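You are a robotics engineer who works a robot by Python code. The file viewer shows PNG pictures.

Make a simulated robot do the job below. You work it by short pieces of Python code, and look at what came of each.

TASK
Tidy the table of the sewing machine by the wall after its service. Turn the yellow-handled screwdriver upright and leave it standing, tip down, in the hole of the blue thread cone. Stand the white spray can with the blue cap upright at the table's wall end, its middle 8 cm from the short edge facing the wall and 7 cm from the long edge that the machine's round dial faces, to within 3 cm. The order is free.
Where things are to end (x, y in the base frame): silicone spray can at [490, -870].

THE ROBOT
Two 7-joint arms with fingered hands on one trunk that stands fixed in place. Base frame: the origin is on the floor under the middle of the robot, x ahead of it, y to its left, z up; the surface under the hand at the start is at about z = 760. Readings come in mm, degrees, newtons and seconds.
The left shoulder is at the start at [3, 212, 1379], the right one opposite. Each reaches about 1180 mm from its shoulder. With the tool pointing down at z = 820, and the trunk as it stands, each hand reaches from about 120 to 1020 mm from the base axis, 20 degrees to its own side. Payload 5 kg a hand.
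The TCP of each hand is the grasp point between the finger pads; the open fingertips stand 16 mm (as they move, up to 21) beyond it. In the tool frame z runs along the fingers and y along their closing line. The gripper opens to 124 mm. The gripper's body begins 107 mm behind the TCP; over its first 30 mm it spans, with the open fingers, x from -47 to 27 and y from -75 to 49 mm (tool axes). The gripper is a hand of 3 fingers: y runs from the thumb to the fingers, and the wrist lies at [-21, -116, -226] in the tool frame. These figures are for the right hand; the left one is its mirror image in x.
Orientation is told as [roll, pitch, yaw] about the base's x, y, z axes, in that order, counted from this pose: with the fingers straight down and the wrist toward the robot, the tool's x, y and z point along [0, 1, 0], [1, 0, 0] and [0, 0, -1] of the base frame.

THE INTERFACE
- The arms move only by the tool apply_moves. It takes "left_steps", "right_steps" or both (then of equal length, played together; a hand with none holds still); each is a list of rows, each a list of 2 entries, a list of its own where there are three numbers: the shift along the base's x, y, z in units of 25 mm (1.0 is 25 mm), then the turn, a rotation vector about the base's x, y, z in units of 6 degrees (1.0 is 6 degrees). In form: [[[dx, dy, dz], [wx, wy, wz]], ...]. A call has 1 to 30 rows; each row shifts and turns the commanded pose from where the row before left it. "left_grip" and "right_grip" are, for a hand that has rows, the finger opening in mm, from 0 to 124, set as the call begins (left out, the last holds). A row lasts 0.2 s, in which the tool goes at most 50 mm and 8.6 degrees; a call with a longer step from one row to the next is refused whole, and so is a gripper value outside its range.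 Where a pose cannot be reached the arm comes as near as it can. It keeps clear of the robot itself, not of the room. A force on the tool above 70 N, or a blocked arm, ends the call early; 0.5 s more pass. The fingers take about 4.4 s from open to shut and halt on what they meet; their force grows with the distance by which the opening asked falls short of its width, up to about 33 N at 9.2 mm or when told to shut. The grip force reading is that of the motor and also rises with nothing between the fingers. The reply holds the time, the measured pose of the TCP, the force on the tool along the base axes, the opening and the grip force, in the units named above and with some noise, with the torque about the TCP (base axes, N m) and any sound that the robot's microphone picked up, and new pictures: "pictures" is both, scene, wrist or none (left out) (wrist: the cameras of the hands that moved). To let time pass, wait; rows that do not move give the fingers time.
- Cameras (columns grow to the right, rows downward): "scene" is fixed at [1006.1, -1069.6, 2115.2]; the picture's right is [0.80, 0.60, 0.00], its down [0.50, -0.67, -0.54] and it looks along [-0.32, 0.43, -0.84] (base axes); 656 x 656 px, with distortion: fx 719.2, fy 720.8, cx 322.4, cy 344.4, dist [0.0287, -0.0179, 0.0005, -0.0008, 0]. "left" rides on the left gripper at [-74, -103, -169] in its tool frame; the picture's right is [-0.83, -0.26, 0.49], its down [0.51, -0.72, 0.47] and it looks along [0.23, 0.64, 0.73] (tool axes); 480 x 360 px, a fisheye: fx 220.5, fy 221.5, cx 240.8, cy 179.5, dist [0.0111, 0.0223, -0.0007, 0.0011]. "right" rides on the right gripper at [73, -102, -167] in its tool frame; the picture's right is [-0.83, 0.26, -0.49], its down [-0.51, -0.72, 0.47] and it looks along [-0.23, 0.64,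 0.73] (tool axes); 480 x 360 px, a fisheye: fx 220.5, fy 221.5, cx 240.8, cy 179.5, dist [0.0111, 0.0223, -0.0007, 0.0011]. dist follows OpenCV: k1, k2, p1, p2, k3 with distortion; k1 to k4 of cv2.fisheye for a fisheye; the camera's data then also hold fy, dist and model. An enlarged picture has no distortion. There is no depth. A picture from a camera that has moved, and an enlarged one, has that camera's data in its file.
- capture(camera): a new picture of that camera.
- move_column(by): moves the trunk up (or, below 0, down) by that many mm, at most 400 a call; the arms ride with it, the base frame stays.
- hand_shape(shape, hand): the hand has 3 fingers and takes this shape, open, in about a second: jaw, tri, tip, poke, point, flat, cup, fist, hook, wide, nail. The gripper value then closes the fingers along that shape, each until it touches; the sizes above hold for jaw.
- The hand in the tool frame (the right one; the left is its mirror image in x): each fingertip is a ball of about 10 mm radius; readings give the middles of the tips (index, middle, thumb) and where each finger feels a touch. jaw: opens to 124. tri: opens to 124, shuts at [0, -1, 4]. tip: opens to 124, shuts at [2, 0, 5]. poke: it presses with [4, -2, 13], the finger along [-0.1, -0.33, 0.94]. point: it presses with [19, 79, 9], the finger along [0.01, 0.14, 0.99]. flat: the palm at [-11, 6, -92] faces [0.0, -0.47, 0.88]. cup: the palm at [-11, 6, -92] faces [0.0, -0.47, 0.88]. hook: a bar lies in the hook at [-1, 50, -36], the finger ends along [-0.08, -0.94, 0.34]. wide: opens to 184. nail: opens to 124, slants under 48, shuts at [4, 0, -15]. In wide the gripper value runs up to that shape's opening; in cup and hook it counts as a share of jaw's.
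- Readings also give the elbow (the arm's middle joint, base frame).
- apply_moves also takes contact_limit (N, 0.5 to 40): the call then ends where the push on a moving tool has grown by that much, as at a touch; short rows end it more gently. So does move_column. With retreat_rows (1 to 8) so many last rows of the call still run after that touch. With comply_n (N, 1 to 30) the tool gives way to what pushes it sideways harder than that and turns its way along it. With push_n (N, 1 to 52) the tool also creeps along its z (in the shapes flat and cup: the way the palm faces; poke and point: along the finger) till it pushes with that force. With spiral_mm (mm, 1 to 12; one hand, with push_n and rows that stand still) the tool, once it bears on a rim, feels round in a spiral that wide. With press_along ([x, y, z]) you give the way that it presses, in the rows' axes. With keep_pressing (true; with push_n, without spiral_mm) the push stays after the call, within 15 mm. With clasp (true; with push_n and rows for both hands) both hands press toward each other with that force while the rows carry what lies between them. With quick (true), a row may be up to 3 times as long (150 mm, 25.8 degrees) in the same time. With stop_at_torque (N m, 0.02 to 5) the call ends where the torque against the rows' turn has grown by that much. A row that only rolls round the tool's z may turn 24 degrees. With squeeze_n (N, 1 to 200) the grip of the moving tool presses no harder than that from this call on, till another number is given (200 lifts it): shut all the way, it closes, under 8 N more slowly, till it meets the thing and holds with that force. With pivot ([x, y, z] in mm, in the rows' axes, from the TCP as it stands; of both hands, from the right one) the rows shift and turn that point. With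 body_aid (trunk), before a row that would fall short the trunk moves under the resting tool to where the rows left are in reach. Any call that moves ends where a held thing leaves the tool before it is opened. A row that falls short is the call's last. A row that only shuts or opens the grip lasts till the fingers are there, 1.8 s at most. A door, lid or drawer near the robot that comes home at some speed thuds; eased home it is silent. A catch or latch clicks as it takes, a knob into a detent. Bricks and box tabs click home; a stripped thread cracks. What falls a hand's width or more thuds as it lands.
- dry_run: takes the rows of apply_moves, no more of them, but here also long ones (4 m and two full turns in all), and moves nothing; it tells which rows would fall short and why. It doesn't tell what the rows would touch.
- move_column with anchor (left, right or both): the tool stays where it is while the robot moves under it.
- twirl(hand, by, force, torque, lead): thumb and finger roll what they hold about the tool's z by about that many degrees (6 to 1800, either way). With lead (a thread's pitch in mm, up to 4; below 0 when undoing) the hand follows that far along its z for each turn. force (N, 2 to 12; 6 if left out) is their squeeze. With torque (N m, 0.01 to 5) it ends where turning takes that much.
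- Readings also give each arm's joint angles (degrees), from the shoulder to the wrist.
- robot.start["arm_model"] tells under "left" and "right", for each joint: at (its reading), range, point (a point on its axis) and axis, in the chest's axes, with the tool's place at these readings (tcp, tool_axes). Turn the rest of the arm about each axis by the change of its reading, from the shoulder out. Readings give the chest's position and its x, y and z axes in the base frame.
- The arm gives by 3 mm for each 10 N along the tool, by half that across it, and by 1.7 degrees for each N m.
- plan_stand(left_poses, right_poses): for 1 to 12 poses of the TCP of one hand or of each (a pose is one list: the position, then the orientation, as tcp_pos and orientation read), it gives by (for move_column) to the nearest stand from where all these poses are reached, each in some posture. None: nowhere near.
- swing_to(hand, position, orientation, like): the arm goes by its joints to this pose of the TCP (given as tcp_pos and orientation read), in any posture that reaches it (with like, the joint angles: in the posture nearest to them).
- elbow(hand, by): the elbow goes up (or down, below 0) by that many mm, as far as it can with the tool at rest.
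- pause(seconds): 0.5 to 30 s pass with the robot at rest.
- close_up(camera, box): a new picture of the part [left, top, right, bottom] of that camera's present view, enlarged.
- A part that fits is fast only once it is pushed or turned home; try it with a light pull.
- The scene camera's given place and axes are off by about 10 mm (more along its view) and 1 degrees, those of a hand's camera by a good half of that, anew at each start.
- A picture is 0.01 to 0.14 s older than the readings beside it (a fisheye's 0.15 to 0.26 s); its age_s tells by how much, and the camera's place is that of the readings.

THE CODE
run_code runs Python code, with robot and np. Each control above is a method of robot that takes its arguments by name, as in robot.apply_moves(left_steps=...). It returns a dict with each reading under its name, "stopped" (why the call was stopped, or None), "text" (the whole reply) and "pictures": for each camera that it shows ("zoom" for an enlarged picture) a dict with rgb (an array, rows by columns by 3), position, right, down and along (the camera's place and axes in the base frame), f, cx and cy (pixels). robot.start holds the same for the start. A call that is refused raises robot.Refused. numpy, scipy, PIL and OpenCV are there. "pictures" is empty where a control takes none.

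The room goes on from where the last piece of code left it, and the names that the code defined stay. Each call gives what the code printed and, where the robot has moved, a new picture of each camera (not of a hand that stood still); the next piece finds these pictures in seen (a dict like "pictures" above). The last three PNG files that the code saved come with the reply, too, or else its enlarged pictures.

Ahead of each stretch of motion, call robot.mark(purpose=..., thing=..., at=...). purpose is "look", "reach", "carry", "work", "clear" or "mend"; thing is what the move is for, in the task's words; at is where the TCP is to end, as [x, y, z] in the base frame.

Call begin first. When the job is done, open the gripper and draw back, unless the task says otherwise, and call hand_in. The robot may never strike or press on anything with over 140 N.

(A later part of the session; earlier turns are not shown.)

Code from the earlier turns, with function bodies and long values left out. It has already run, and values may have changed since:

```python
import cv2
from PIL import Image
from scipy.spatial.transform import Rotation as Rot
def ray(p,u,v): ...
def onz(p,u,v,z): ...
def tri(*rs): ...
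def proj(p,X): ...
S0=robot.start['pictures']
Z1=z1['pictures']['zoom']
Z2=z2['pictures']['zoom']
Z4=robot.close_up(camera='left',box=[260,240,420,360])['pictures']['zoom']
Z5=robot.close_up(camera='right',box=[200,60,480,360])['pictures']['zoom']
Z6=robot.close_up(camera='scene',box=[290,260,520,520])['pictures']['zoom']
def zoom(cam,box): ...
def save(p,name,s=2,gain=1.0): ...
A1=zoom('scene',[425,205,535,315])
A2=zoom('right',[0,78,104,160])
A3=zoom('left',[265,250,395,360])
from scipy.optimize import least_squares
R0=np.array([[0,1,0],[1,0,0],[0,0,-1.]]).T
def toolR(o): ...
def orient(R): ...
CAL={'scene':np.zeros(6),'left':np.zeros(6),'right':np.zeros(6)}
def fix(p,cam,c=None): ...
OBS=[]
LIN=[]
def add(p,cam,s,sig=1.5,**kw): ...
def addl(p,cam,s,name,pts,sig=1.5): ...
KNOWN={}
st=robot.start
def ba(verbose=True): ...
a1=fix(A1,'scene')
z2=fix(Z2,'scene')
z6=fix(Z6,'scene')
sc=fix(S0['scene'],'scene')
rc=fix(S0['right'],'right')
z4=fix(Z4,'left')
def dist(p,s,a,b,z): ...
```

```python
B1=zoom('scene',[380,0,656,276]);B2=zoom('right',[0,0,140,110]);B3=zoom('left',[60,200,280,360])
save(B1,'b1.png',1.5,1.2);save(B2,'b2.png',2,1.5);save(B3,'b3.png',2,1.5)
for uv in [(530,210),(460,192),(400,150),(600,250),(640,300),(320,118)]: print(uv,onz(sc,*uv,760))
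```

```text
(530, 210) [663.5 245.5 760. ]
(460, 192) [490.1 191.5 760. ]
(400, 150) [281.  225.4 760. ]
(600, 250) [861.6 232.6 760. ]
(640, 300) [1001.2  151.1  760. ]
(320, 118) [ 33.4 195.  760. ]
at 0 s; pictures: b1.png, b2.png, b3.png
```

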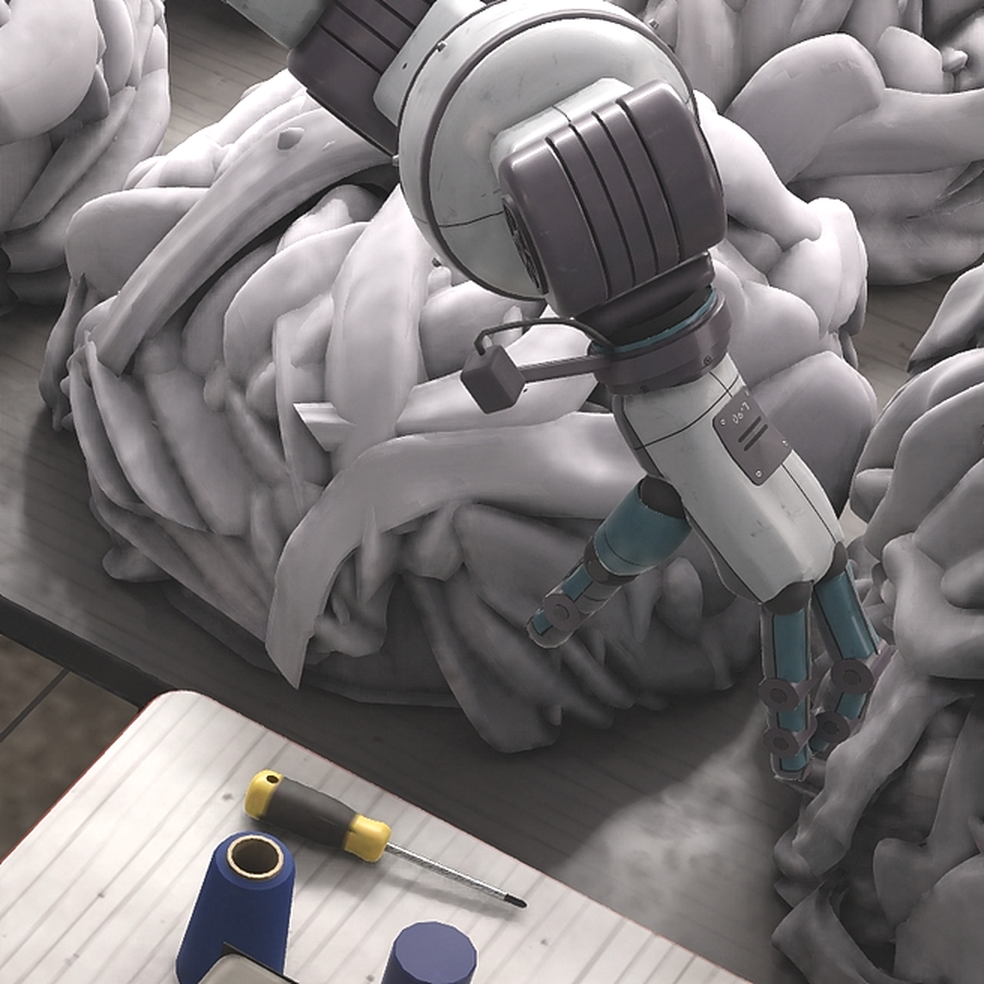

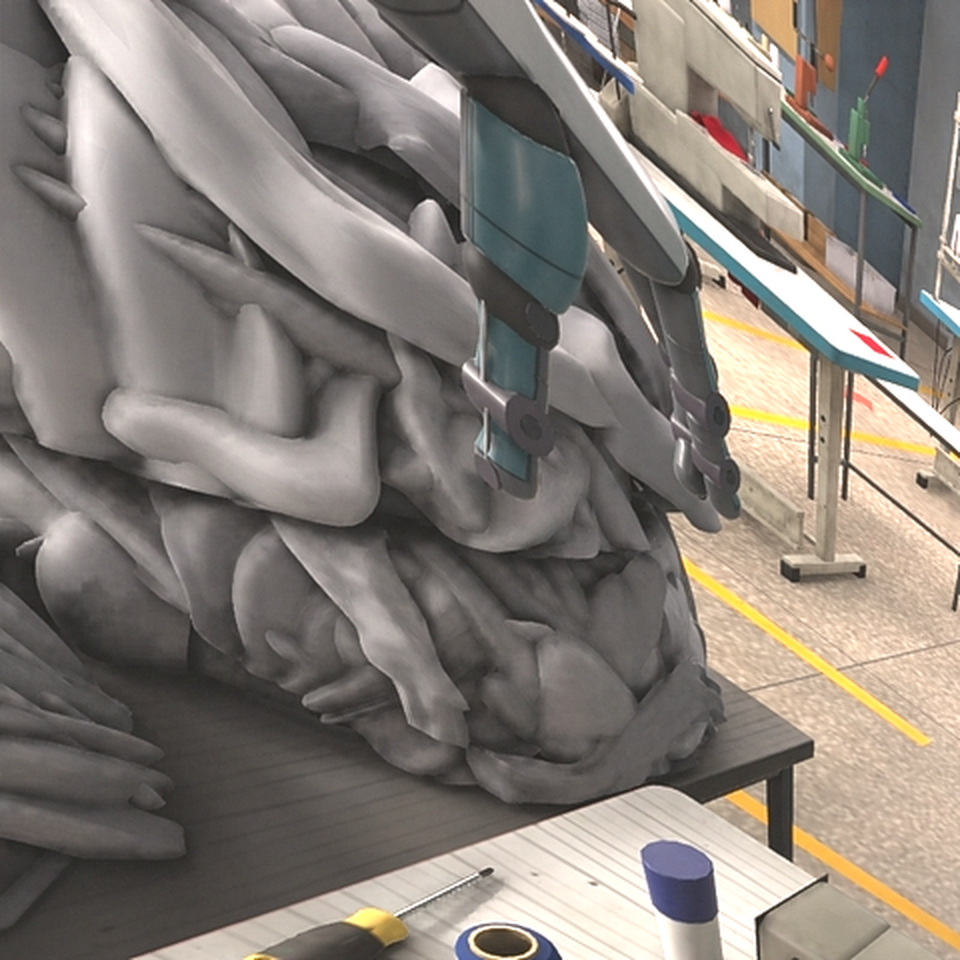

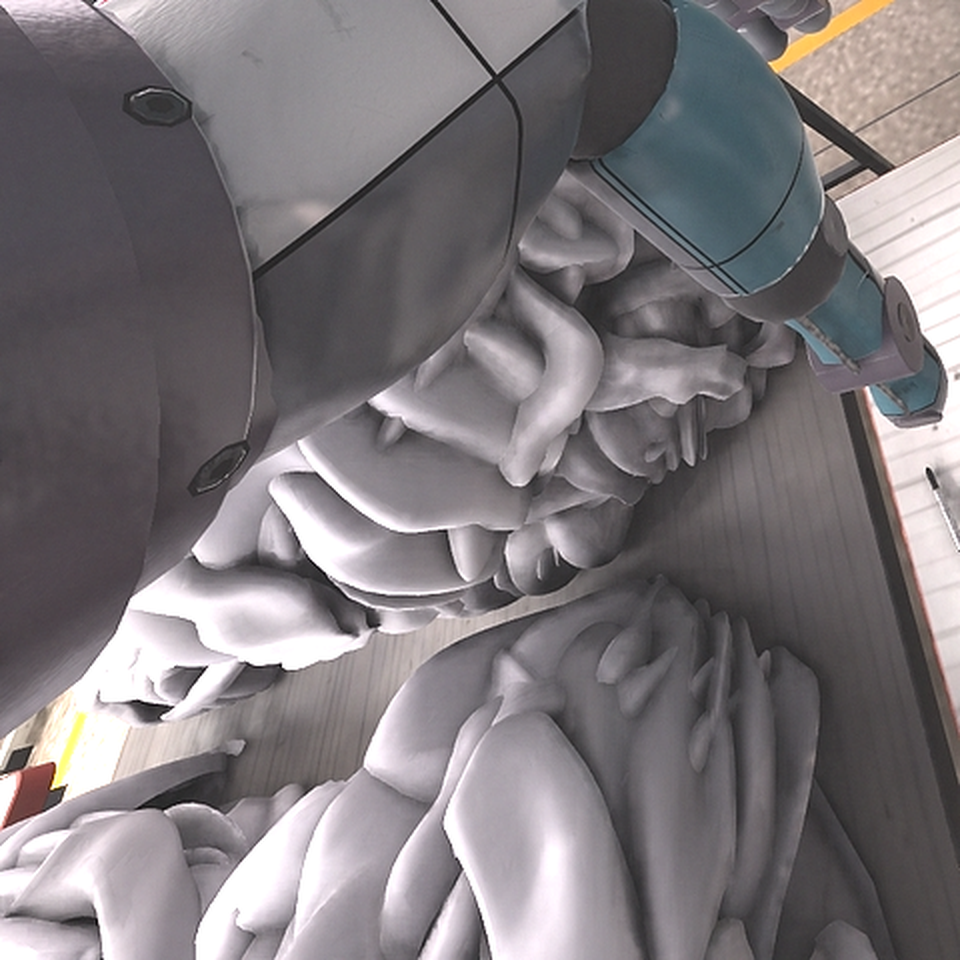

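```python
b1=fix(B1,'scene');b2=fix(B2,'right');b3=fix(B3,'left')
print(tri(ray(b1,830/1.5,352/1.5),ray(b3,365/2,768/2)),tri(ray(b1,530/1.5,750/1.5),ray(b3,800/2,660/2),ray(b2,91,425)))
from scipy.spatial.transform import Slerp
def dry(hand,poses,cur):
    p,R=cur;rows=[]
    for q,Q in poses:
        rows.append([((np.array(q)-p)/25).tolist(),(Rot.from_matrix(Q@R.T).as_rotvec(degrees=True)/6).tolist()]);p=np.array(q,float);R=Q
    r=robot.dry_run(**{hand+'_steps':rows});print(r['text']);return r
CMD={h:(np.array(st[h+'_tcp_pos'],float),toolR(st[h+'_orientation'])) for h in ('left','right')}
def side(az,hand='left'):
    z=np.array([np.cos(np.radians(az)),np.sin(np.radians(az)),0]);x=np.array([0,0,-1. if hand=='left' else 1.])
    return np.array([x,np.cross(z,x),z]).T
r=dry('left',[([572,79,900],toolR([0,0,-80])),([572,79,778],toolR([0,0,-80])),([572,79,900],toolR([0,0,-80])),([601,-67,1080],side(-60)),([601,-67,940],side(-60))],CMD['left'])
print(r.keys())
r=dry('right',[([736,-92,1120],toolR([0,0,20])),([736,-92,860],toolR([0,0,20])),([736,-92,1130],toolR([0,0,20])),([490,-400,1100],toolR([0,0,0])),([490,-870,950],toolR([0,0,-40])),([490,-870,860],toolR([0,0,-40]))],CMD['right'])
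```

```text
(array([672.1, 631.6, 855.9]), [0.3704930332185023, 0.37049303321843224]) (array([639.5, 318.3, 672.5]), [4.002474990124181, 2.386390708309012, 1.745603575718789])
every row is in reach
left fingertips at the last pose, as now bent (base frame): [[664.0, -36.0, 949.0], [665.0, -36.0, 924.0], [539.0, -105.0, 940.0]]
dict_keys(['stopped', 'text', 'every row is in reach', 'left fingertips at the last pose, as now bent (base frame)', 'pictures'])
right hand would fall short: row 1, 2, 3 (row 1: the arm would meet the other arm; short by 13.0 mm and 1.0 degrees; another posture of the arm reaches the last pose; with body_aid the robot looks for a place from which the rows are in reach)
right fingertips at the last pose, as now bent (base frame): [[550.0, -909.0, 855.0], [535.0, -929.0, 854.0], [435.0, -824.0, 857.0]]
at 0 s; pictures: scene
```

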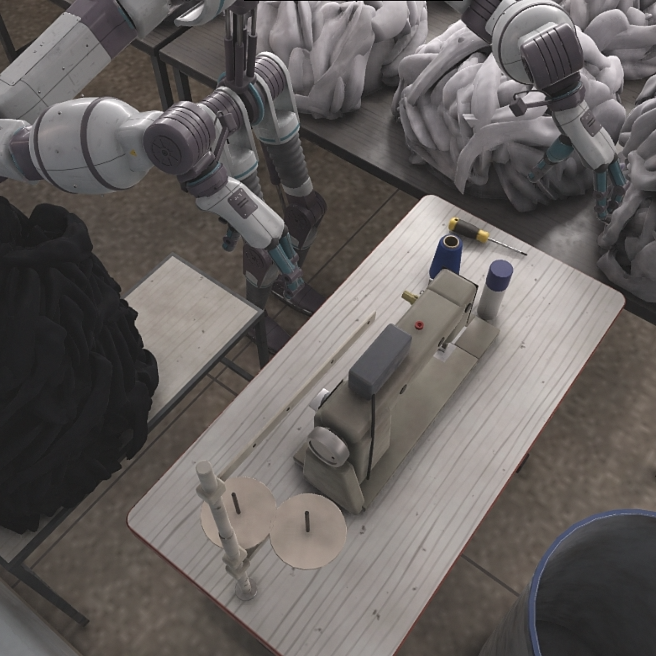

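```python
from scipy.interpolate import PchipInterpolator
from scipy.spatial.transform import RotationSpline
def curve(cur,wps,vmax=42,wmax=7.5):
    Ps=np.array([cur[0]]+[np.array(w[0],float) for w in wps]);Rs=Rot.from_matrix([cur[1]]+[w[1] for w in wps])
    d=np.maximum(np.linalg.norm(np.diff(Ps,axis=0),axis=1)/vmax,np.degrees((Rs[1:]*Rs[:-1].inv()).magnitude())/wmax)+1e-6
    t=np.r_[0,np.cumsum(d)];u=np.linspace(0,t[-1],600)
    Pp=PchipInterpolator(t,Ps)(u);Rr=Slerp(t,Rs)(u)
    c=np.r_[0,np.cumsum(np.maximum(np.linalg.norm(np.diff(Pp,axis=0),axis=1)/vmax,np.degrees((Rr[1:]*Rr[:-1].inv()).magnitude())/wmax)+1e-9)]
    return t,Ps,Rs,u,c
def sample(cur,wps,n=None,vmax=42,wmax=7.5):
    t,Ps,Rs,u,c=curve(cur,wps,vmax,wmax)
    if n is None: n=int(np.ceil(c[-1]+2))
    k=np.arange(n);v=np.minimum(1,np.minimum((k+1)/3,(n-k)/3));s=np.cumsum(v)/v.sum()*c[-1]
    uu=np.clip(np.interp(s,c,u),0,t[-1])
    return list(zip(PchipInterpolator(t,Ps)(uu),Slerp(t,Rs)(uu).as_matrix()))
def torows(cur,poses):
    p,R=cur;rows=[]
    for q,Q in poses:
        rows.append([((np.array(q)-p)/25).tolist(),(Rot.from_matrix(Q@R.T).as_rotvec(degrees=True)/6).tolist()]);p=np.array(q,float);R=Q
    return rows
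LAST={}
def show(r,hands=('left','right')):
    print('t',r.get('t'),'stopped',r['stopped'])
    for h in hands:
        print(h,{k[len(h)+1:]:v for k,v in r.items() if k.startswith(h)})
def play(paths,dryrun=False,**kw):
    args={h+'_steps':torows(CMD[h],p) for h,p in paths.items()}
    if dryrun:
        print(robot.dry_run(**args)['text']);return
    r=robot.apply_moves(**args,**kw);LAST.update(r)
    for h,p in paths.items():
        CMD[h]=(np.array(p[-1][0],float),p[-1][1]) if r['stopped'] is None else (np.array(r[h+'_tcp_pos'],float),toolR(r[h+'_orientation']))
    show(r,paths.keys());return r
RL=toolR([0,0,-80]);RR=toolR([0,0,0])
pl=sample(CMD['left'],[([640,85,1020],toolR([0,0,-50])),([570,90,860],RL)],n=15)
pr=sample(CMD['right'],[([640,-190,1115],RR),([728,-95,1030],RR),([736,-88.5,965],RR)],n=21)
pl=pl+[pl[-1]]*6
for a,b in zip(pl,pr): print(a[0],orient(a[1]),b[0])
play({'left':pl,'right':pr},dryrun=True)
o,d=ray(a1,645/1.5,773/1.5);c=np.array([735.9,-91.8]);ts=np.linspace(1400,1800,4000);X=o+ts[:,None]*d;i=np.argmax(np.linalg.norm(X[:,:2]-c,axis=1)<24.4);print('cap bottom',X[i])
```

```text
[ 789.8  -31.8 1139.2] [ 0.  0. -2.] [ 472.3 -525.4 1172.3]
[ 774.6  -15.7 1134.4] [ 0.   0.  -6.2] [ 479.3 -504.8 1171.9]
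[ 752.4    7.1 1124.5] [  0.    0.  -12.6] [ 490.2 -474.2 1170.7]
[ 731.1   27.9 1111.6] [  0.    0.  -18.9] [ 502.  -443.9 1168.7]
[ 710.8   46.2 1096.1] [  0.    0.  -25.3] [ 514.4 -414.  1165.9]
[ 691.3   61.6 1078.6] [  0.    0.  -31.6] [ 527.5 -384.5 1162.3]
[ 672.7   73.5 1059.4] [  0.   0. -38.] [ 541.4 -355.3 1157.8]
[ 655.    81.5 1039. ] [  0.    0.  -44.3] [ 555.9 -326.7 1152.6]
[ 638.2   85.2 1017.6] [  0.    0.  -50.7] [ 571.2 -298.6 1146.7]
[621.7  86.9 991.5] [  0.   0. -57.] [ 587.1 -271.  1139.9]
[606.3  88.3 960.1] [  0.    0.  -63.3] [ 603.7 -244.  1132.5]
[592.9  89.2 927.3] [  0.    0.  -69.1] [ 620.9 -217.6 1124.4]
[580.9  89.8 893.8] [  0.    0.  -74.7] [ 638.7 -191.8 1115.7]
[573.5  90.  871.3] [  0.    0.  -78.2] [ 657.6 -167.6 1105.2]
[570.  90. 860.] [  0.   0. -80.] [ 677.4 -145.4 1091.9]
[570.  90. 860.] [  0.   0. -80.] [ 696.9 -124.9 1075.9]
[570.  90. 860.] [  0.   0. -80.] [ 715.1 -106.9 1055.8]
[570.  90. 860.] [  0.   0. -80.] [ 728.2  -94.8 1029.1]
[570.  90. 860.] [  0.   0. -80.] [733.9 -90.1 997.4]
[570.  90. 860.] [  0.   0. -80.] [735.8 -88.7 975.8]
[570.  90. 860.] [  0.   0. -80.] [736.  -88.5 965. ]
every row is in reach
left fingertips at the last pose, as now bent (base frame): [[573.0, 18.0, 856.0], [597.0, 22.0, 855.0], [557.0, 161.0, 858.0]]
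right fingertips at the last pose, as now bent (base frame): [[807.0, -80.0, 960.0], [808.0, -105.0, 959.0], [664.0, -89.0, 962.0]]
cap bottom [ 748.4 -112.8  869.4]
at 0 s; pictures: scene
```

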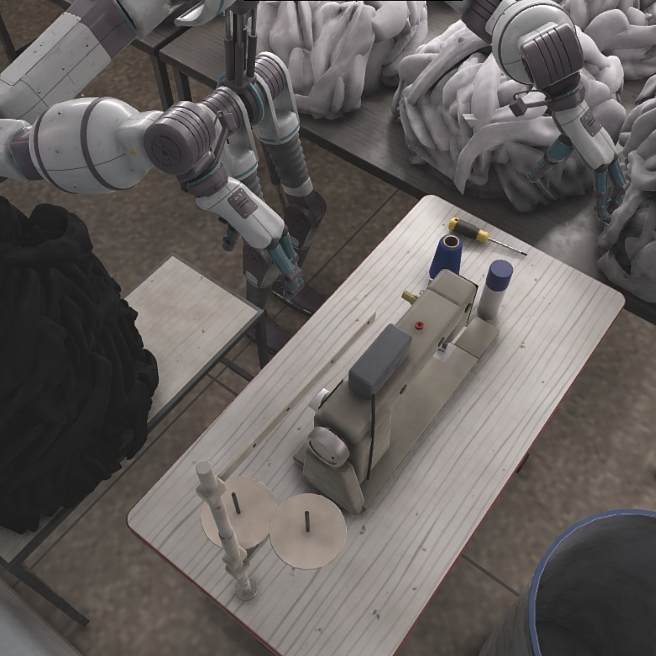

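```python
robot.mark(purpose='reach',thing='white spray can (right hand); the left hand makes room, toward the screwdriver',at=[736,-88,965])
r=play({'left':pl,'right':pr},left_grip=70,right_grip=85)
print(r['chest position'],r['chest axes'])
```

```text
t 1.1 stopped stopped in row 1 (right hand): the arm was blocked (forearm on something outside); the commanded pose is now the measured one
left {'tcp_pos': [797.4, -40.3, 1141.2], 'orientation': [0.0, 0.0, 0.1], 'force': [0.6, 0.0, -0.1], 'moment': [0.04, 0.0, 0.01], 'width': 123.6, 'grip_force': 0.1, 'shape': 'jaw', 'fingertips': [[-8.7, 71.0, 4.2], [16.2, 71.0, 5.3], [0.1, -72.4, 2.0]], 'joint angles': [69.5, 13.8, -51.3, 87.0, 28.5, -93.5, 48.2], 'elbow': [431.0, 299.8, 1185.2], "joints allow a turn about the tool's z of": [140.0, -120.0]}
right {'tcp_pos': [468.8, -534.7, 1172.3], 'orientation': [0.0, 0.0, 0.1], 'force': [0.1, -0.1, 0.1], 'moment': [0.0, 0.04, 0.01], 'width': 123.9, 'grip_force': 0.1, 'shape': 'jaw', 'fingertips': [[8.6, 70.3, 3.8], [-16.1, 72.2, 4.7], [-0.1, -71.8, 1.8]], 'joint angles': [-17.9, 67.7, 42.1, 124.5, 69.1, -79.0, 18.7], 'elbow': [-37.7, -663.1, 1222.6], "joints allow a turn about the tool's z of": [140.0, -200.0]}
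[-18.2, 1.3, 1382.2] [[0.9934, 0.0, -0.1145], [-0.0001, 1.0, -0.0003], [0.1145, 0.0003, 0.9934]]
at 1 s; pictures: scene
```

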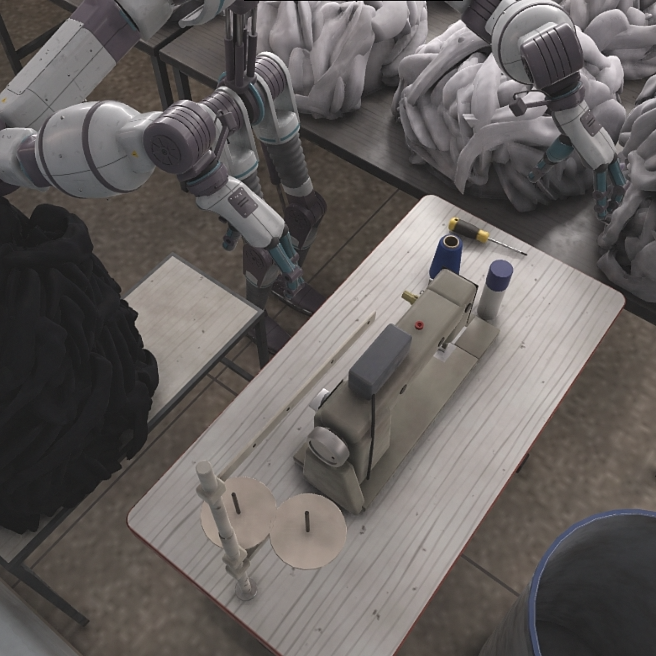

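```python
print(r['text'])
C1=zoom('scene',[0,0,330,330]);C2=zoom('scene',[0,190,360,550]);C3=zoom('right',[60,250,420,360])
def saveg(p,name,s=2,g=0.5):
    im=(255*(p['rgb']/255.)**g).astype(np.uint8)
    Image.fromarray(im).resize((int(im.shape[1]*s),int(im.shape[0]*s)),Image.LANCZOS).save(name)
saveg(C1,'c1.png',1.5);saveg(C2,'c2.png',1.5);saveg(Z5,'c3.png',2)
```

```text
t: 1.1
left_tcp_pos: [797.4, -40.3, 1141.2]
left_orientation: [0.0, 0.0, 0.1]
left_force: [0.6, 0.0, -0.1]
left_moment: [0.04, 0.0, 0.01]
left_width: 123.6
left_grip_force: 0.1
left_shape: jaw
left_fingertips: [[-8.7, 71.0, 4.2], [16.2, 71.0, 5.3], [0.1, -72.4, 2.0]]
left_joint angles: [69.5, 13.8, -51.3, 87.0, 28.5, -93.5, 48.2]
left_elbow: [431.0, 299.8, 1185.2]
right_tcp_pos: [468.8, -534.7, 1172.3]
right_orientation: [0.0, 0.0, 0.1]
right_force: [0.1, -0.1, 0.1]
right_moment: [0.0, 0.04, 0.01]
right_width: 123.9
right_grip_force: 0.1
right_shape: jaw
right_fingertips: [[8.6, 70.3, 3.8], [-16.1, 72.2, 4.7], [-0.1, -71.8, 1.8]]
right_joint angles: [-17.9, 67.7, 42.1, 124.5, 69.1, -79.0, 18.7]
right_elbow: [-37.7, -663.1, 1222.6]
left joints allow a turn about the tool's z of: [140.0, -120.0]
right joints allow a turn about the tool's z of: [140.0, -200.0]
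the right forearm leant on something, up to 27 N
trunk travel left (down, up): [-564.0, 0.0]
chest position: [-18.2, 1.3, 1382.2]
chest axes: [[0.9934, 0.0, -0.1145], [-0.0001, 1.0, -0.0003], [0.1145, 0.0003, 0.9934]]
stops so far: 1
stopped in row 1 (right hand): the arm was blocked (forearm on something outside); the commanded pose is now the measured one
at 1 s; pictures: c1.png, c2.png, c3.png
```

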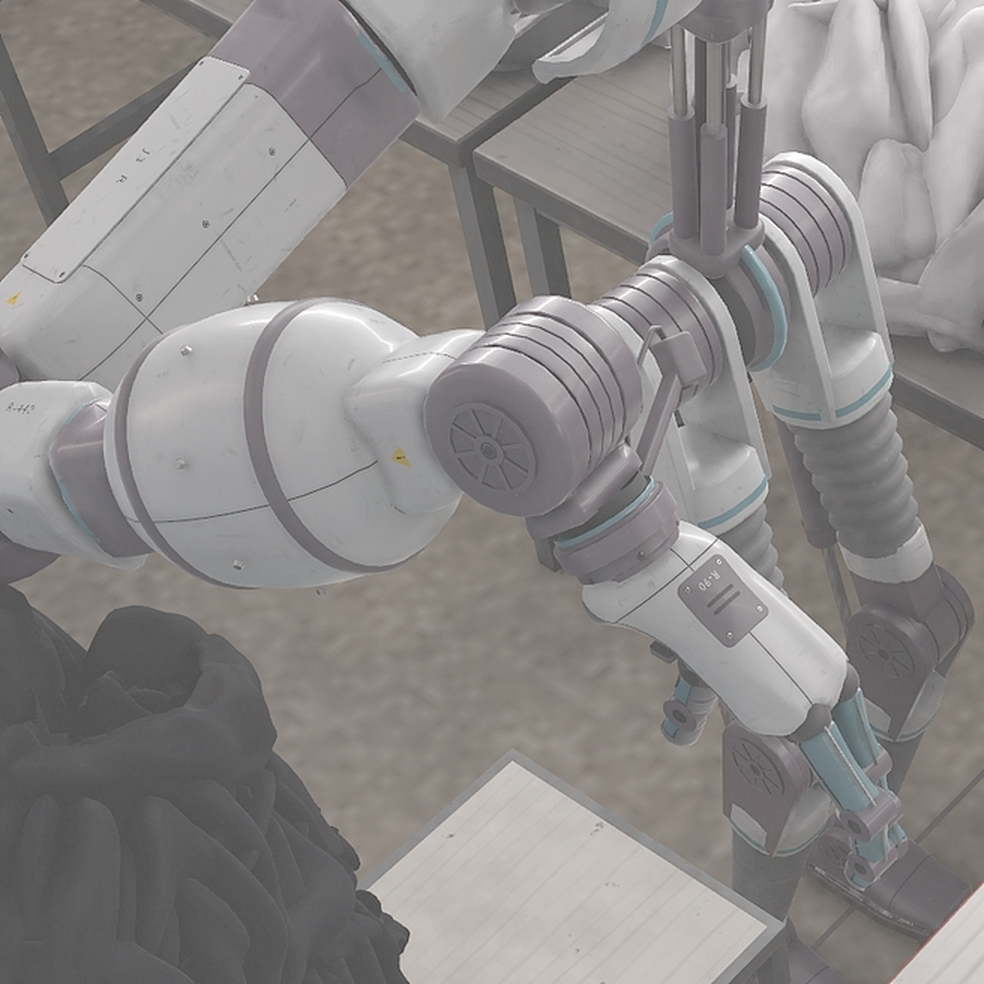

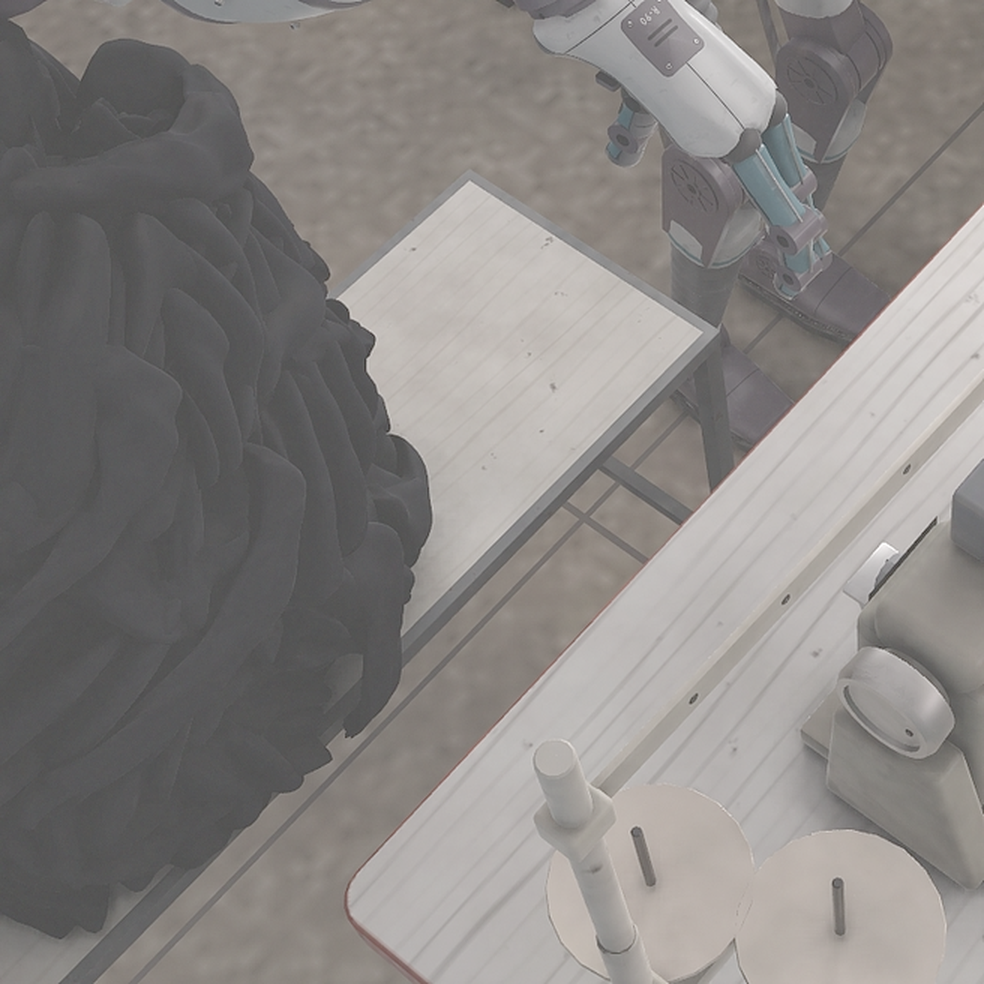

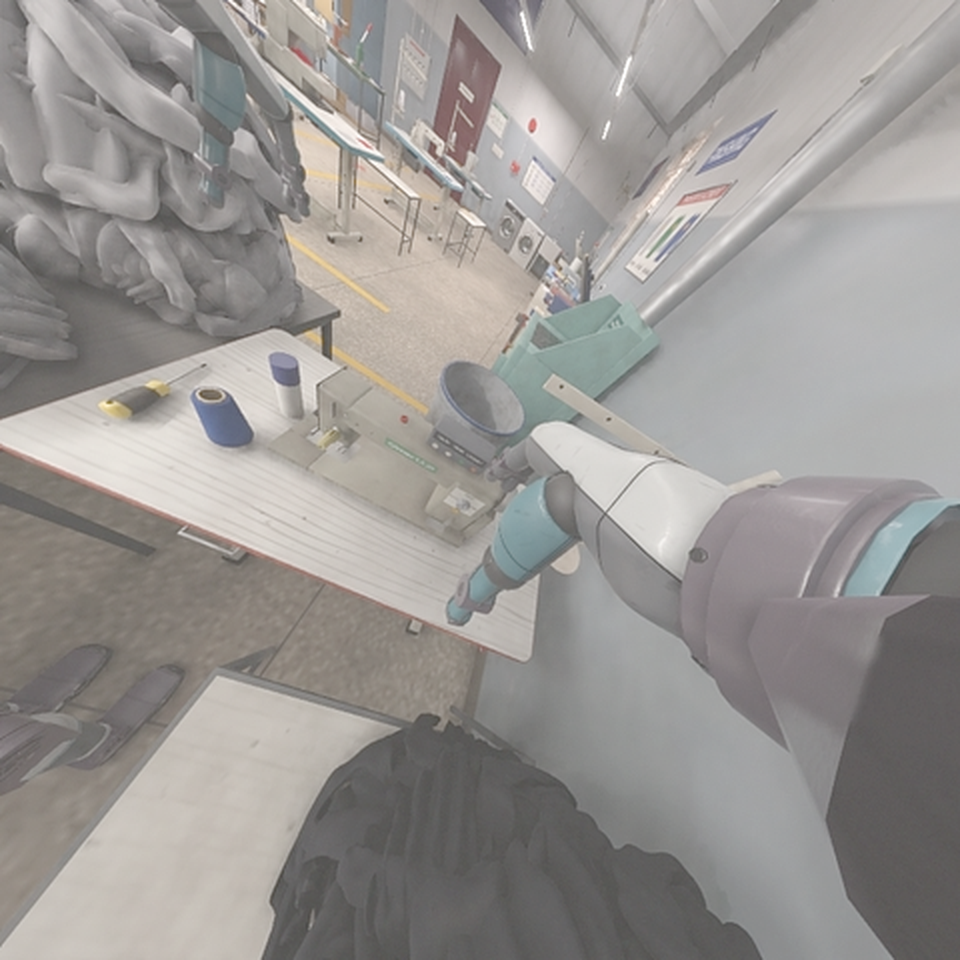

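```python
AM=robot.start['arm_model']
def fk(hand,q,cp=None,ca=None):
    m=AM[hand];cp=np.array(LAST['chest position'] if cp is None else cp);A=np.array(LAST['chest axes'] if ca is None else ca).T
    R=np.eye(3);t=np.zeros(3);pts=[]
    for i in range(7):
        p=np.array(m['point'][i]);a=np.array(m['axis'][i]);a=a/np.linalg.norm(a)
        pts.append(R@p+t)
        Ri=Rot.from_rotvec(a*np.radians(q[i]-m['at'][i])).as_matrix()
        t=R@(p-Ri@p)+t;R=R@Ri
    return cp+A@(R@np.array(m['tcp'])+t),A@R@np.array(m['tool_axes']).T,np.array([cp+A@p for p in pts])
p_,R_,pts=fk('right',LAST['right_joint angles']);print(p_,orient(R_));print(pts)
print('elbow px',proj(sc,pts[3]),proj(sc,pts[5]))
c1=fix(C1,'scene');c2=fix(C2,'scene');z5=fix(Z5,'right')
print('side table corner',tri(ray(c2,720/1.5,328/1.5),ray(z5,217/2,670/2)))
print('pile tongue',tri(ray(c2,385/1.5,690/1.5),ray(z5,428/2,715/2)))
for uv in [(15,22),(130,40),(200,70),(240,110),(252,170),(130,120),(100,200)]:
    print(uv,[onz(c2,uv[0]/1.5,uv[1]/1.5,z) for z in (1100,1160,1220)])
saveg(C3,'c4.png',2,0.45);print(C3['f'],C3['cx'],C3['cy'])
C4=zoom('right',[0,0,480,360]);saveg(C4,'c5.png',2,0.45)
C5=zoom('left',[0,0,480,360]);saveg(C5,'c6.png',2,0.45)
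```

```text
[ 468.7 -534.4 1173.6] [ 0. -0.  0.]
[[   1.7 -126.7 1379.9]
 [   1.7 -210.4 1380. ]
 [ -20.9 -343.2 1330.4]
 [ -40.  -662.2 1224.2]
 [  95.4 -650.4 1276.7]
 [ 352.9 -555.9 1399.1]
 [ 386.  -555.9 1355.1]]
elbow px [[ -9.7 150.8]] [[180.4 134.5]]
side table corner (array([ 233.7, -314.4,  582.5]), [4.120000695578007, 4.1200006955780335])
pile tongue (array([ 260.3, -776.7,  604.2]), [1.0818682481819784, 1.0818682481819883])
(15, 22) [array([ -62.9, -668.8, 1100. ]), array([   0.2, -693. , 1160. ]), array([  63.2, -717.3, 1220. ])]
(130, 40) [array([  14. , -631.4, 1100. ]), array([  72.4, -657.8, 1160. ]), array([ 130.9, -684.3, 1220. ])]
(200, 70) [array([  73.5, -620.9, 1100. ]), array([ 128.4, -648. , 1160. ]), array([ 183.4, -675. , 1220. ])]
(240, 110) [array([ 122.2, -629.2, 1100. ]), array([ 174.3, -655.8, 1160. ]), array([ 226.4, -682.3, 1220. ])]
(252, 170) [array([ 167.4, -660.5, 1100. ]), array([ 216.9, -685.3, 1160. ]), array([ 266.3, -710. , 1220. ])]
(130, 120) [array([  69.8, -680.4, 1100. ]), array([ 125., -704., 1160.]), array([ 180.2, -727.5, 1220. ])]
(100, 200) [array([ 107. , -738.7, 1100. ]), array([ 160. , -758.8, 1160. ]), array([ 213. , -778.9, 1220. ])]
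172.0 241.6 110.8
at 1 s; pictures: c4.png, c5.png, c6.png
```

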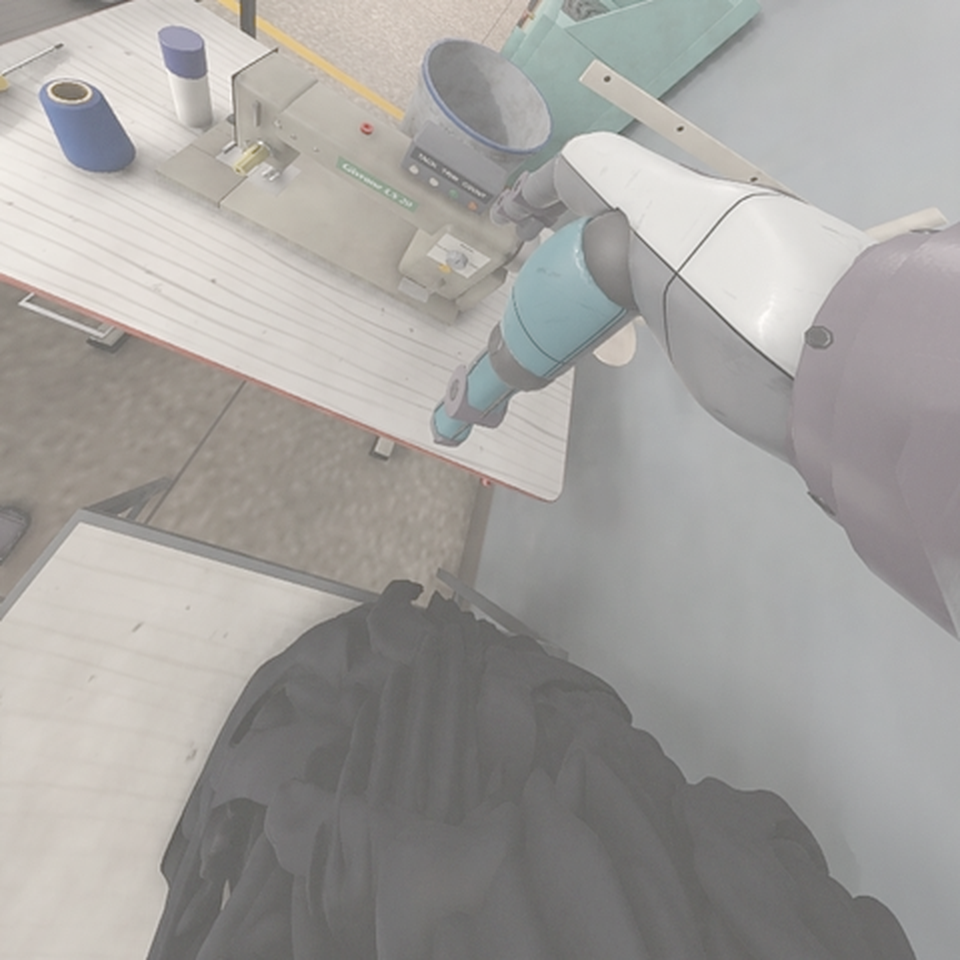

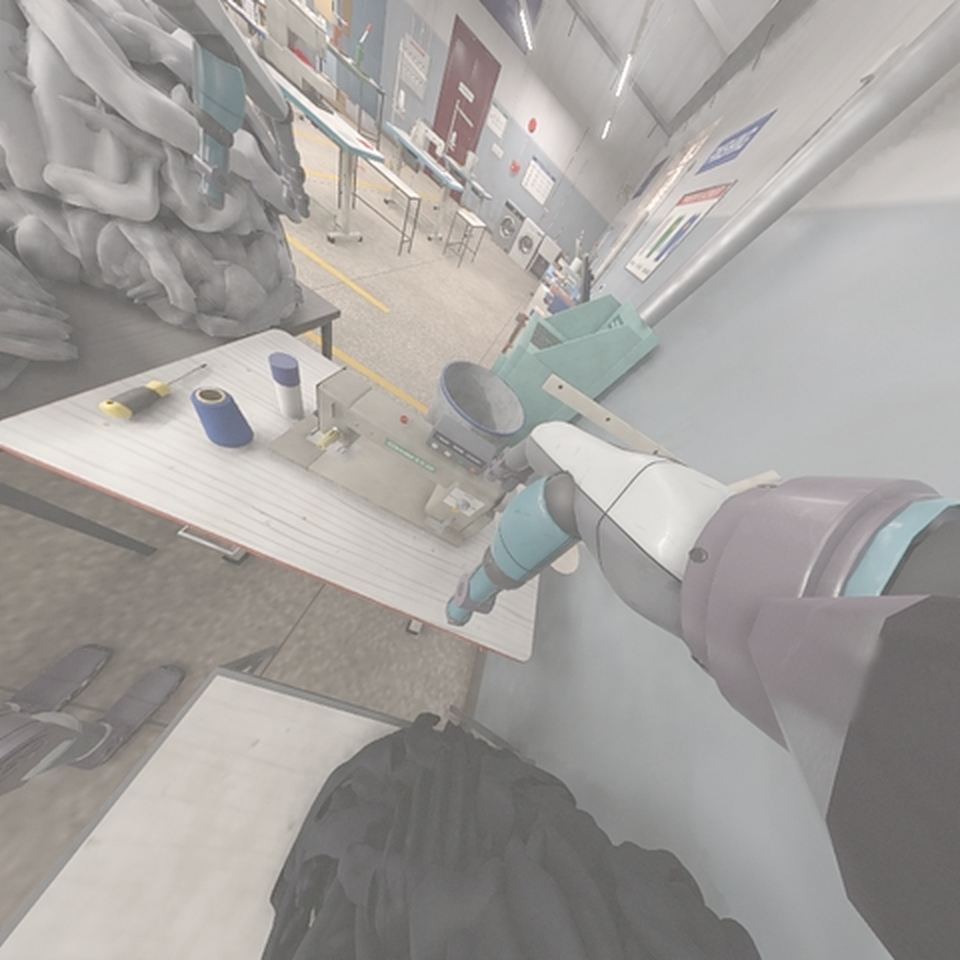

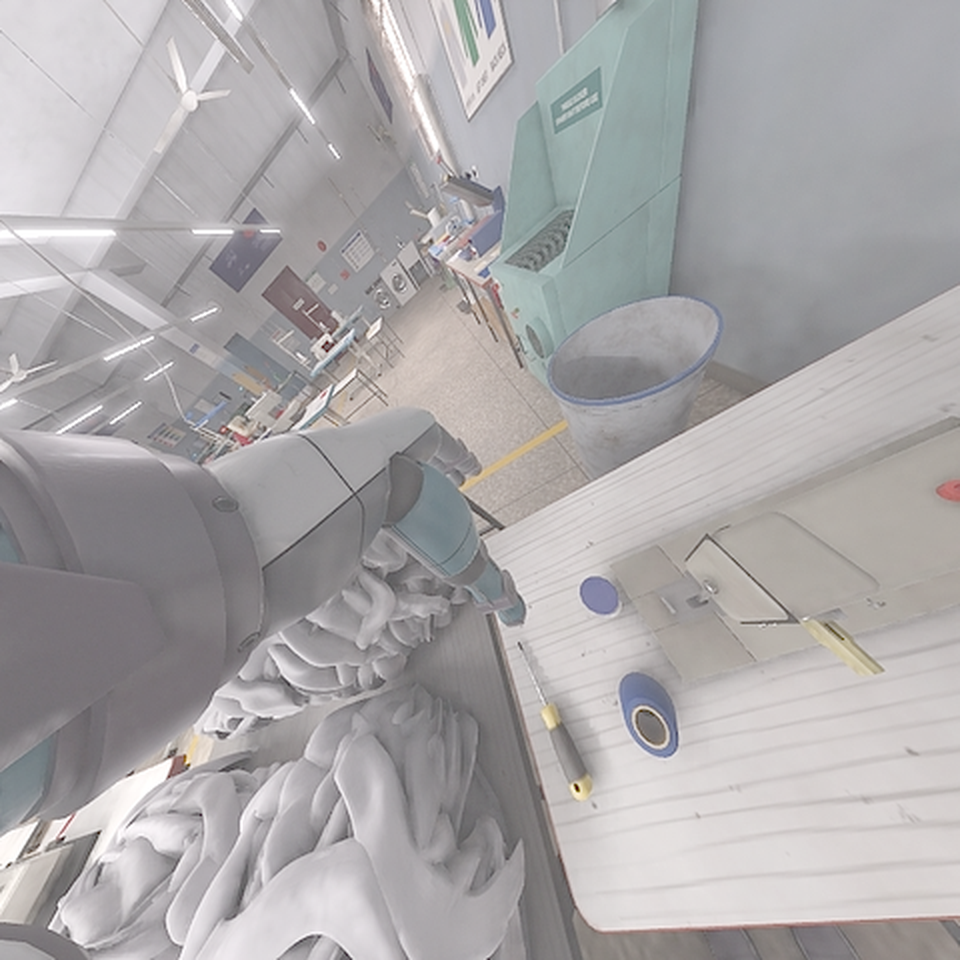

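```python
c6=fix(C5,'left');c4=fix(C3,'right')
print('left pile',tri(ray(b1,298/1.5,687/1.5),ray(c6,521/2,840/2)),tri(ray(b1,296/1.5,404/1.5),ray(c6,478/2,849/2)))
m2=np.zeros((984,984),np.uint8);cv2.fillPoly(m2,[np.array([(0,20),(20,22),(80,78),(105,40),(150,40),(205,70),(240,110),(253,175),(330,270),(372,335),(390,430),(430,480),(430,530),(400,690),(330,760),(200,865),(60,938),(0,915)])],1)
m4=np.zeros((960,960),np.uint8);cv2.fillPoly(m4,[np.array([(148,959),(162,860),(255,675),(390,580),(440,592),(620,695),(690,782),(770,790),(850,895),(915,959)])],1)
def inside(p,m,s,X):
    uv=proj(p,X)*s;fr=((X-p['position'])@p['along'])>1
    inn=fr&(uv[:,0]>=0)&(uv[:,0]<m.shape[1]-1)&(uv[:,1]>=0)&(uv[:,1]<m.shape[0]-1)
    out=np.ones(len(X),bool);out[inn]=m[uv[inn,1].astype(int),uv[inn,0].astype(int)]>0;return out
zs=np.arange(590,1300,10.)
print('      ',list(range(-500,-1001,-50)))
for x in range(-50,401,50):
    row=[]
    for y in range(-500,-1001,-50):
        X=np.c_[np.full(len(zs),x),np.full(len(zs),y),zs];ok=inside(c2,m2,1.5,X)&inside(c4,m4,2,X);row.append(int(zs[ok].max()) if ok.any() else 0)
    print(x,row)
def swivel(pts,hand):
    S,E,W=pts[1],pts[3],pts[5];a=(W-S)/np.linalg.norm(W-S);up=np.array([0,0,1.])-a*a[2];up/=np.linalg.norm(up)
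    out=np.cross(a,up)*(1 if hand=='right' else -1);return np.degrees(np.arctan2((E-S)@up,(E-S)@out))
def ik(hand,p,R,sw,q0):
    rg=np.array(AM[hand]['range'],float)
    def f(q):
        a,B,pts=fk(hand,q);return np.r_[a-np.array(p),3*Rot.from_matrix(B@R.T).as_rotvec(degrees=True),0.5*(swivel(pts,hand)-sw)]
    s=least_squares(f,np.clip(q0,rg[:,0]+.1,rg[:,1]-.1),bounds=(rg[:,0],rg[:,1]));return s.x,s.cost,fk(hand,s.x)[2]
print('swivel now',swivel(pts,'right'),'start',swivel(fk('right',st['right_joint angles'])[2],'right'),'left',swivel(fk('left',st['left_joint angles'])[2],'left'))
for p,o in [([736,-88,965],[0,0,0]),([736,-88,855],[0,0,0]),([490,-870,855],[0,0,-40]),([490,-870,855],[0,0,-70])]:
    for sw in (-40,-20,0,20,45,65):
        q,c,pp=ik('right',p,toolR(o),sw,LAST['right_joint angles']);print(p,o,sw,q,round(c,2),'E',pp[3],'W',pp[5])
```

```text
left pile (array([487.1, 219.9, 729.7]), [1.8271937015857698, 1.8271937015855146]) (array([ 603.6,  -35.2, 1196.6]), [47.85537610871463, 47.855376108714644])
       [-500, -550, -600, -650, -700, -750, -800, -850, -900, -950, -1000]
-50 [1290, 1290, 1290, 1290, 1290, 1290, 1290, 1290, 1290, 1290, 1290]
0 [1290, 1290, 1290, 1290, 1290, 1290, 1290, 1290, 1290, 1290, 1290]
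50 [1290, 1290, 1290, 1290, 1290, 1290, 1290, 1290, 1290, 1290, 1290]
100 [1290, 1290, 1290, 1290, 1290, 1290, 1290, 1290, 1290, 1290, 1290]
150 [1290, 1290, 1290, 1290, 1290, 1290, 1290, 1290, 1290, 1290, 1290]
200 [1290, 1290, 1290, 1290, 1270, 1290, 1290, 1290, 1290, 1290, 1290]
250 [1290, 1290, 1290, 0, 1270, 1290, 1290, 1290, 1290, 1290, 1290]
300 [1290, 1290, 0, 0, 1110, 1290, 1290, 1290, 1290, 1290, 1290]
350 [1290, 0, 0, 0, 0, 1290, 1290, 1290, 1290, 1290, 1290]
400 [0, 0, 0, 0, 0, 0, 1290, 1290, 1290, 1290, 1290]
swivel now -25.401861449202855 start -21.493418276435275 left -40.25416973925403
[736, -88, 965] [0, 0, 0] -40 [ 49.5  27.9 -47.3  98.6  23.3 -82.1  46. ] 0.0 E [ 315.9 -411.  1078. ] W [ 620.2 -109.3 1190.5]
[736, -88, 965] [0, 0, 0] -20 [ 64.   35.6 -68.8  98.6  32.9 -74.7  60.1] 0.0 E [ 352.9 -462.1 1171.5] W [ 620.2 -109.3 1190.5]
[736, -88, 965] [0, 0, 0] 0 [ 82.   37.9 -93.4  98.6  40.7 -65.3  73.5] 0.0 E [ 387.8 -476.2 1277.8] W [ 620.2 -109.3 1190.5]
[736, -88, 965] [0, 0, 0] 20 [  99.4   34.  -117.4   98.6   46.5  -54.4   86.6] 0.0 E [ 416.3 -451.7 1384. ] W [ 620.2 -109.3 1190.5]
[736, -88, 965] [0, 0, 0] 45 [ 115.2   22.3 -142.2   98.6   49.9  -39.6  104.4] 0.0 E [ 438.  -371.7 1497.5] W [ 620.2 -109.3 1190.5]
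[736, -88, 965] [0, 0, 0] 65 [ 117.8   18.8 -147.    98.6   49.9  -36.2  109. ] 25.41 E [ 440.4 -346.3 1518.4] W [ 620.4 -108.7 1190.6]
[736, -88, 855] [0, 0, 0] -40 [ 43.9  26.5 -49.5  91.4  18.  -71.7  46.7] 0.0 E [ 287.2 -399.2 1043.8] W [ 620.2 -109.3 1080.5]
[736, -88, 855] [0, 0, 0] -20 [ 57.6  33.3 -71.   91.4  26.2 -66.1  61.4] 0.0 E [ 334.5 -444.8 1126.1] W [ 620.2 -109.3 1080.5]
[736, -88, 855] [0, 0, 0] 0 [ 74.1  35.  -94.8  91.4  32.9 -58.8  75.9] 0.0 E [ 381.6 -455.6 1219.7] W [ 620.2 -109.3 1080.5]
[736, -88, 855] [0, 0, 0] 20 [  89.8   31.1 -118.    91.4   37.7  -50.2   90.8] 0.0 E [ 422.8 -430.4 1313.3] W [ 620.2 -109.3 1080.5]
[736, -88, 855] [0, 0, 0] 45 [ 104.3   19.9 -142.6   91.4   39.7  -38.4  111.4] 0.0 E [ 458.5 -353.  1413.2] W [ 620.2 -109.3 1080.5]
[736, -88, 855] [0, 0, 0] 65 [ 106.5   17.  -147.    91.3   39.4  -36.   116.2] 27.65 E [ 463.1 -331.7 1429.8] W [ 620.5 -109.  1080.6]
[490, -870, 855] [0, 0, -40] -40 [  2.2  48.5  25.7  74.8  36.9 -58.   13.7] 0.0 E [  10.6 -579.3 1073.4] W [ 387.6 -811.9 1080.5]
[490, -870, 855] [0, 0, -40] -20 [ -4.7  59.5  15.1  74.8  45.6 -49.7  25.4] 0.0 E [ -10.3 -627.3 1142.9] W [ 387.6 -811.9 1080.5]
[490, -870, 855] [0, 0, -40] 0 [ -9.   71.    2.7  74.8  52.9 -40.2  37. ] 0.0 E [  -5.1 -663.3 1221.8] W [ 387.6 -811.9 1080.5]
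[490, -870, 855] [0, 0, -40] 20 [ -0.5  82.5 -21.9  74.8  58.3 -29.8  49.4] 0.0 E [  25.5 -683.  1300.8] W [ 387.6 -811.9 1080.5]
[490, -870, 855] [0, 0, -40] 45 [ 109.6   84.2 -147.    74.7   59.8  -19.5   63.8] 4.93 E [  74.4 -684.4 1366. ] W [ 387.9 -812.2 1080.2]
[490, -870, 855] [0, 0, -40] 65 [ 109.3   84.  -147.    74.4   60.4  -19.2   63.5] 85.03 E [  76.5 -684.1 1366.1] W [ 388.5 -813.1 1079.3]
[490, -870, 855] [0, 0, -70] -40 [  6.   48.1  19.5  77.1  17.  -70.1  51.2] 0.0 E [  32.3 -574.5 1069.1] W [ 430.4 -768.5 1080.5]
[490, -870, 855] [0, 0, -70] -20 [  1.3  59.7   7.3  77.1  27.4 -65.2  64.1] 0.0 E [  15.2 -625.8 1140.4] W [ 430.4 -768.5 1080.5]
[490, -870, 855] [0, 0, -70] 0 [  1.8  71.6  -9.2  77.1  36.8 -58.4  76.4] 0.0 E [  24.  -662.7 1221.6] W [ 430.4 -768.5 1080.5]
[490, -870, 855] [0, 0, -70] 20 [ 28.7  82.2 -51.7  77.1  45.1 -49.9  88.5] 0.0 E [  57.3 -680.6 1302.7] W [ 430.4 -768.5 1080.5]
[490, -870, 855] [0, 0, -70] 45 [ 108.8   79.7 -147.    77.    51.8  -40.3  100.3] 3.51 E [ 110.8 -677.5 1373. ] W [ 430.7 -768.5 1080.3]
[490, -870, 855] [0, 0, -70] 65 [ 108.6   79.4 -147.    76.7   52.   -40.3  100.4] 79.08 E [ 112.8 -677.  1373. ] W [ 431.8 -768.7 1079.4]
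at 1 s; pictures: none, as the robot has not moved
```

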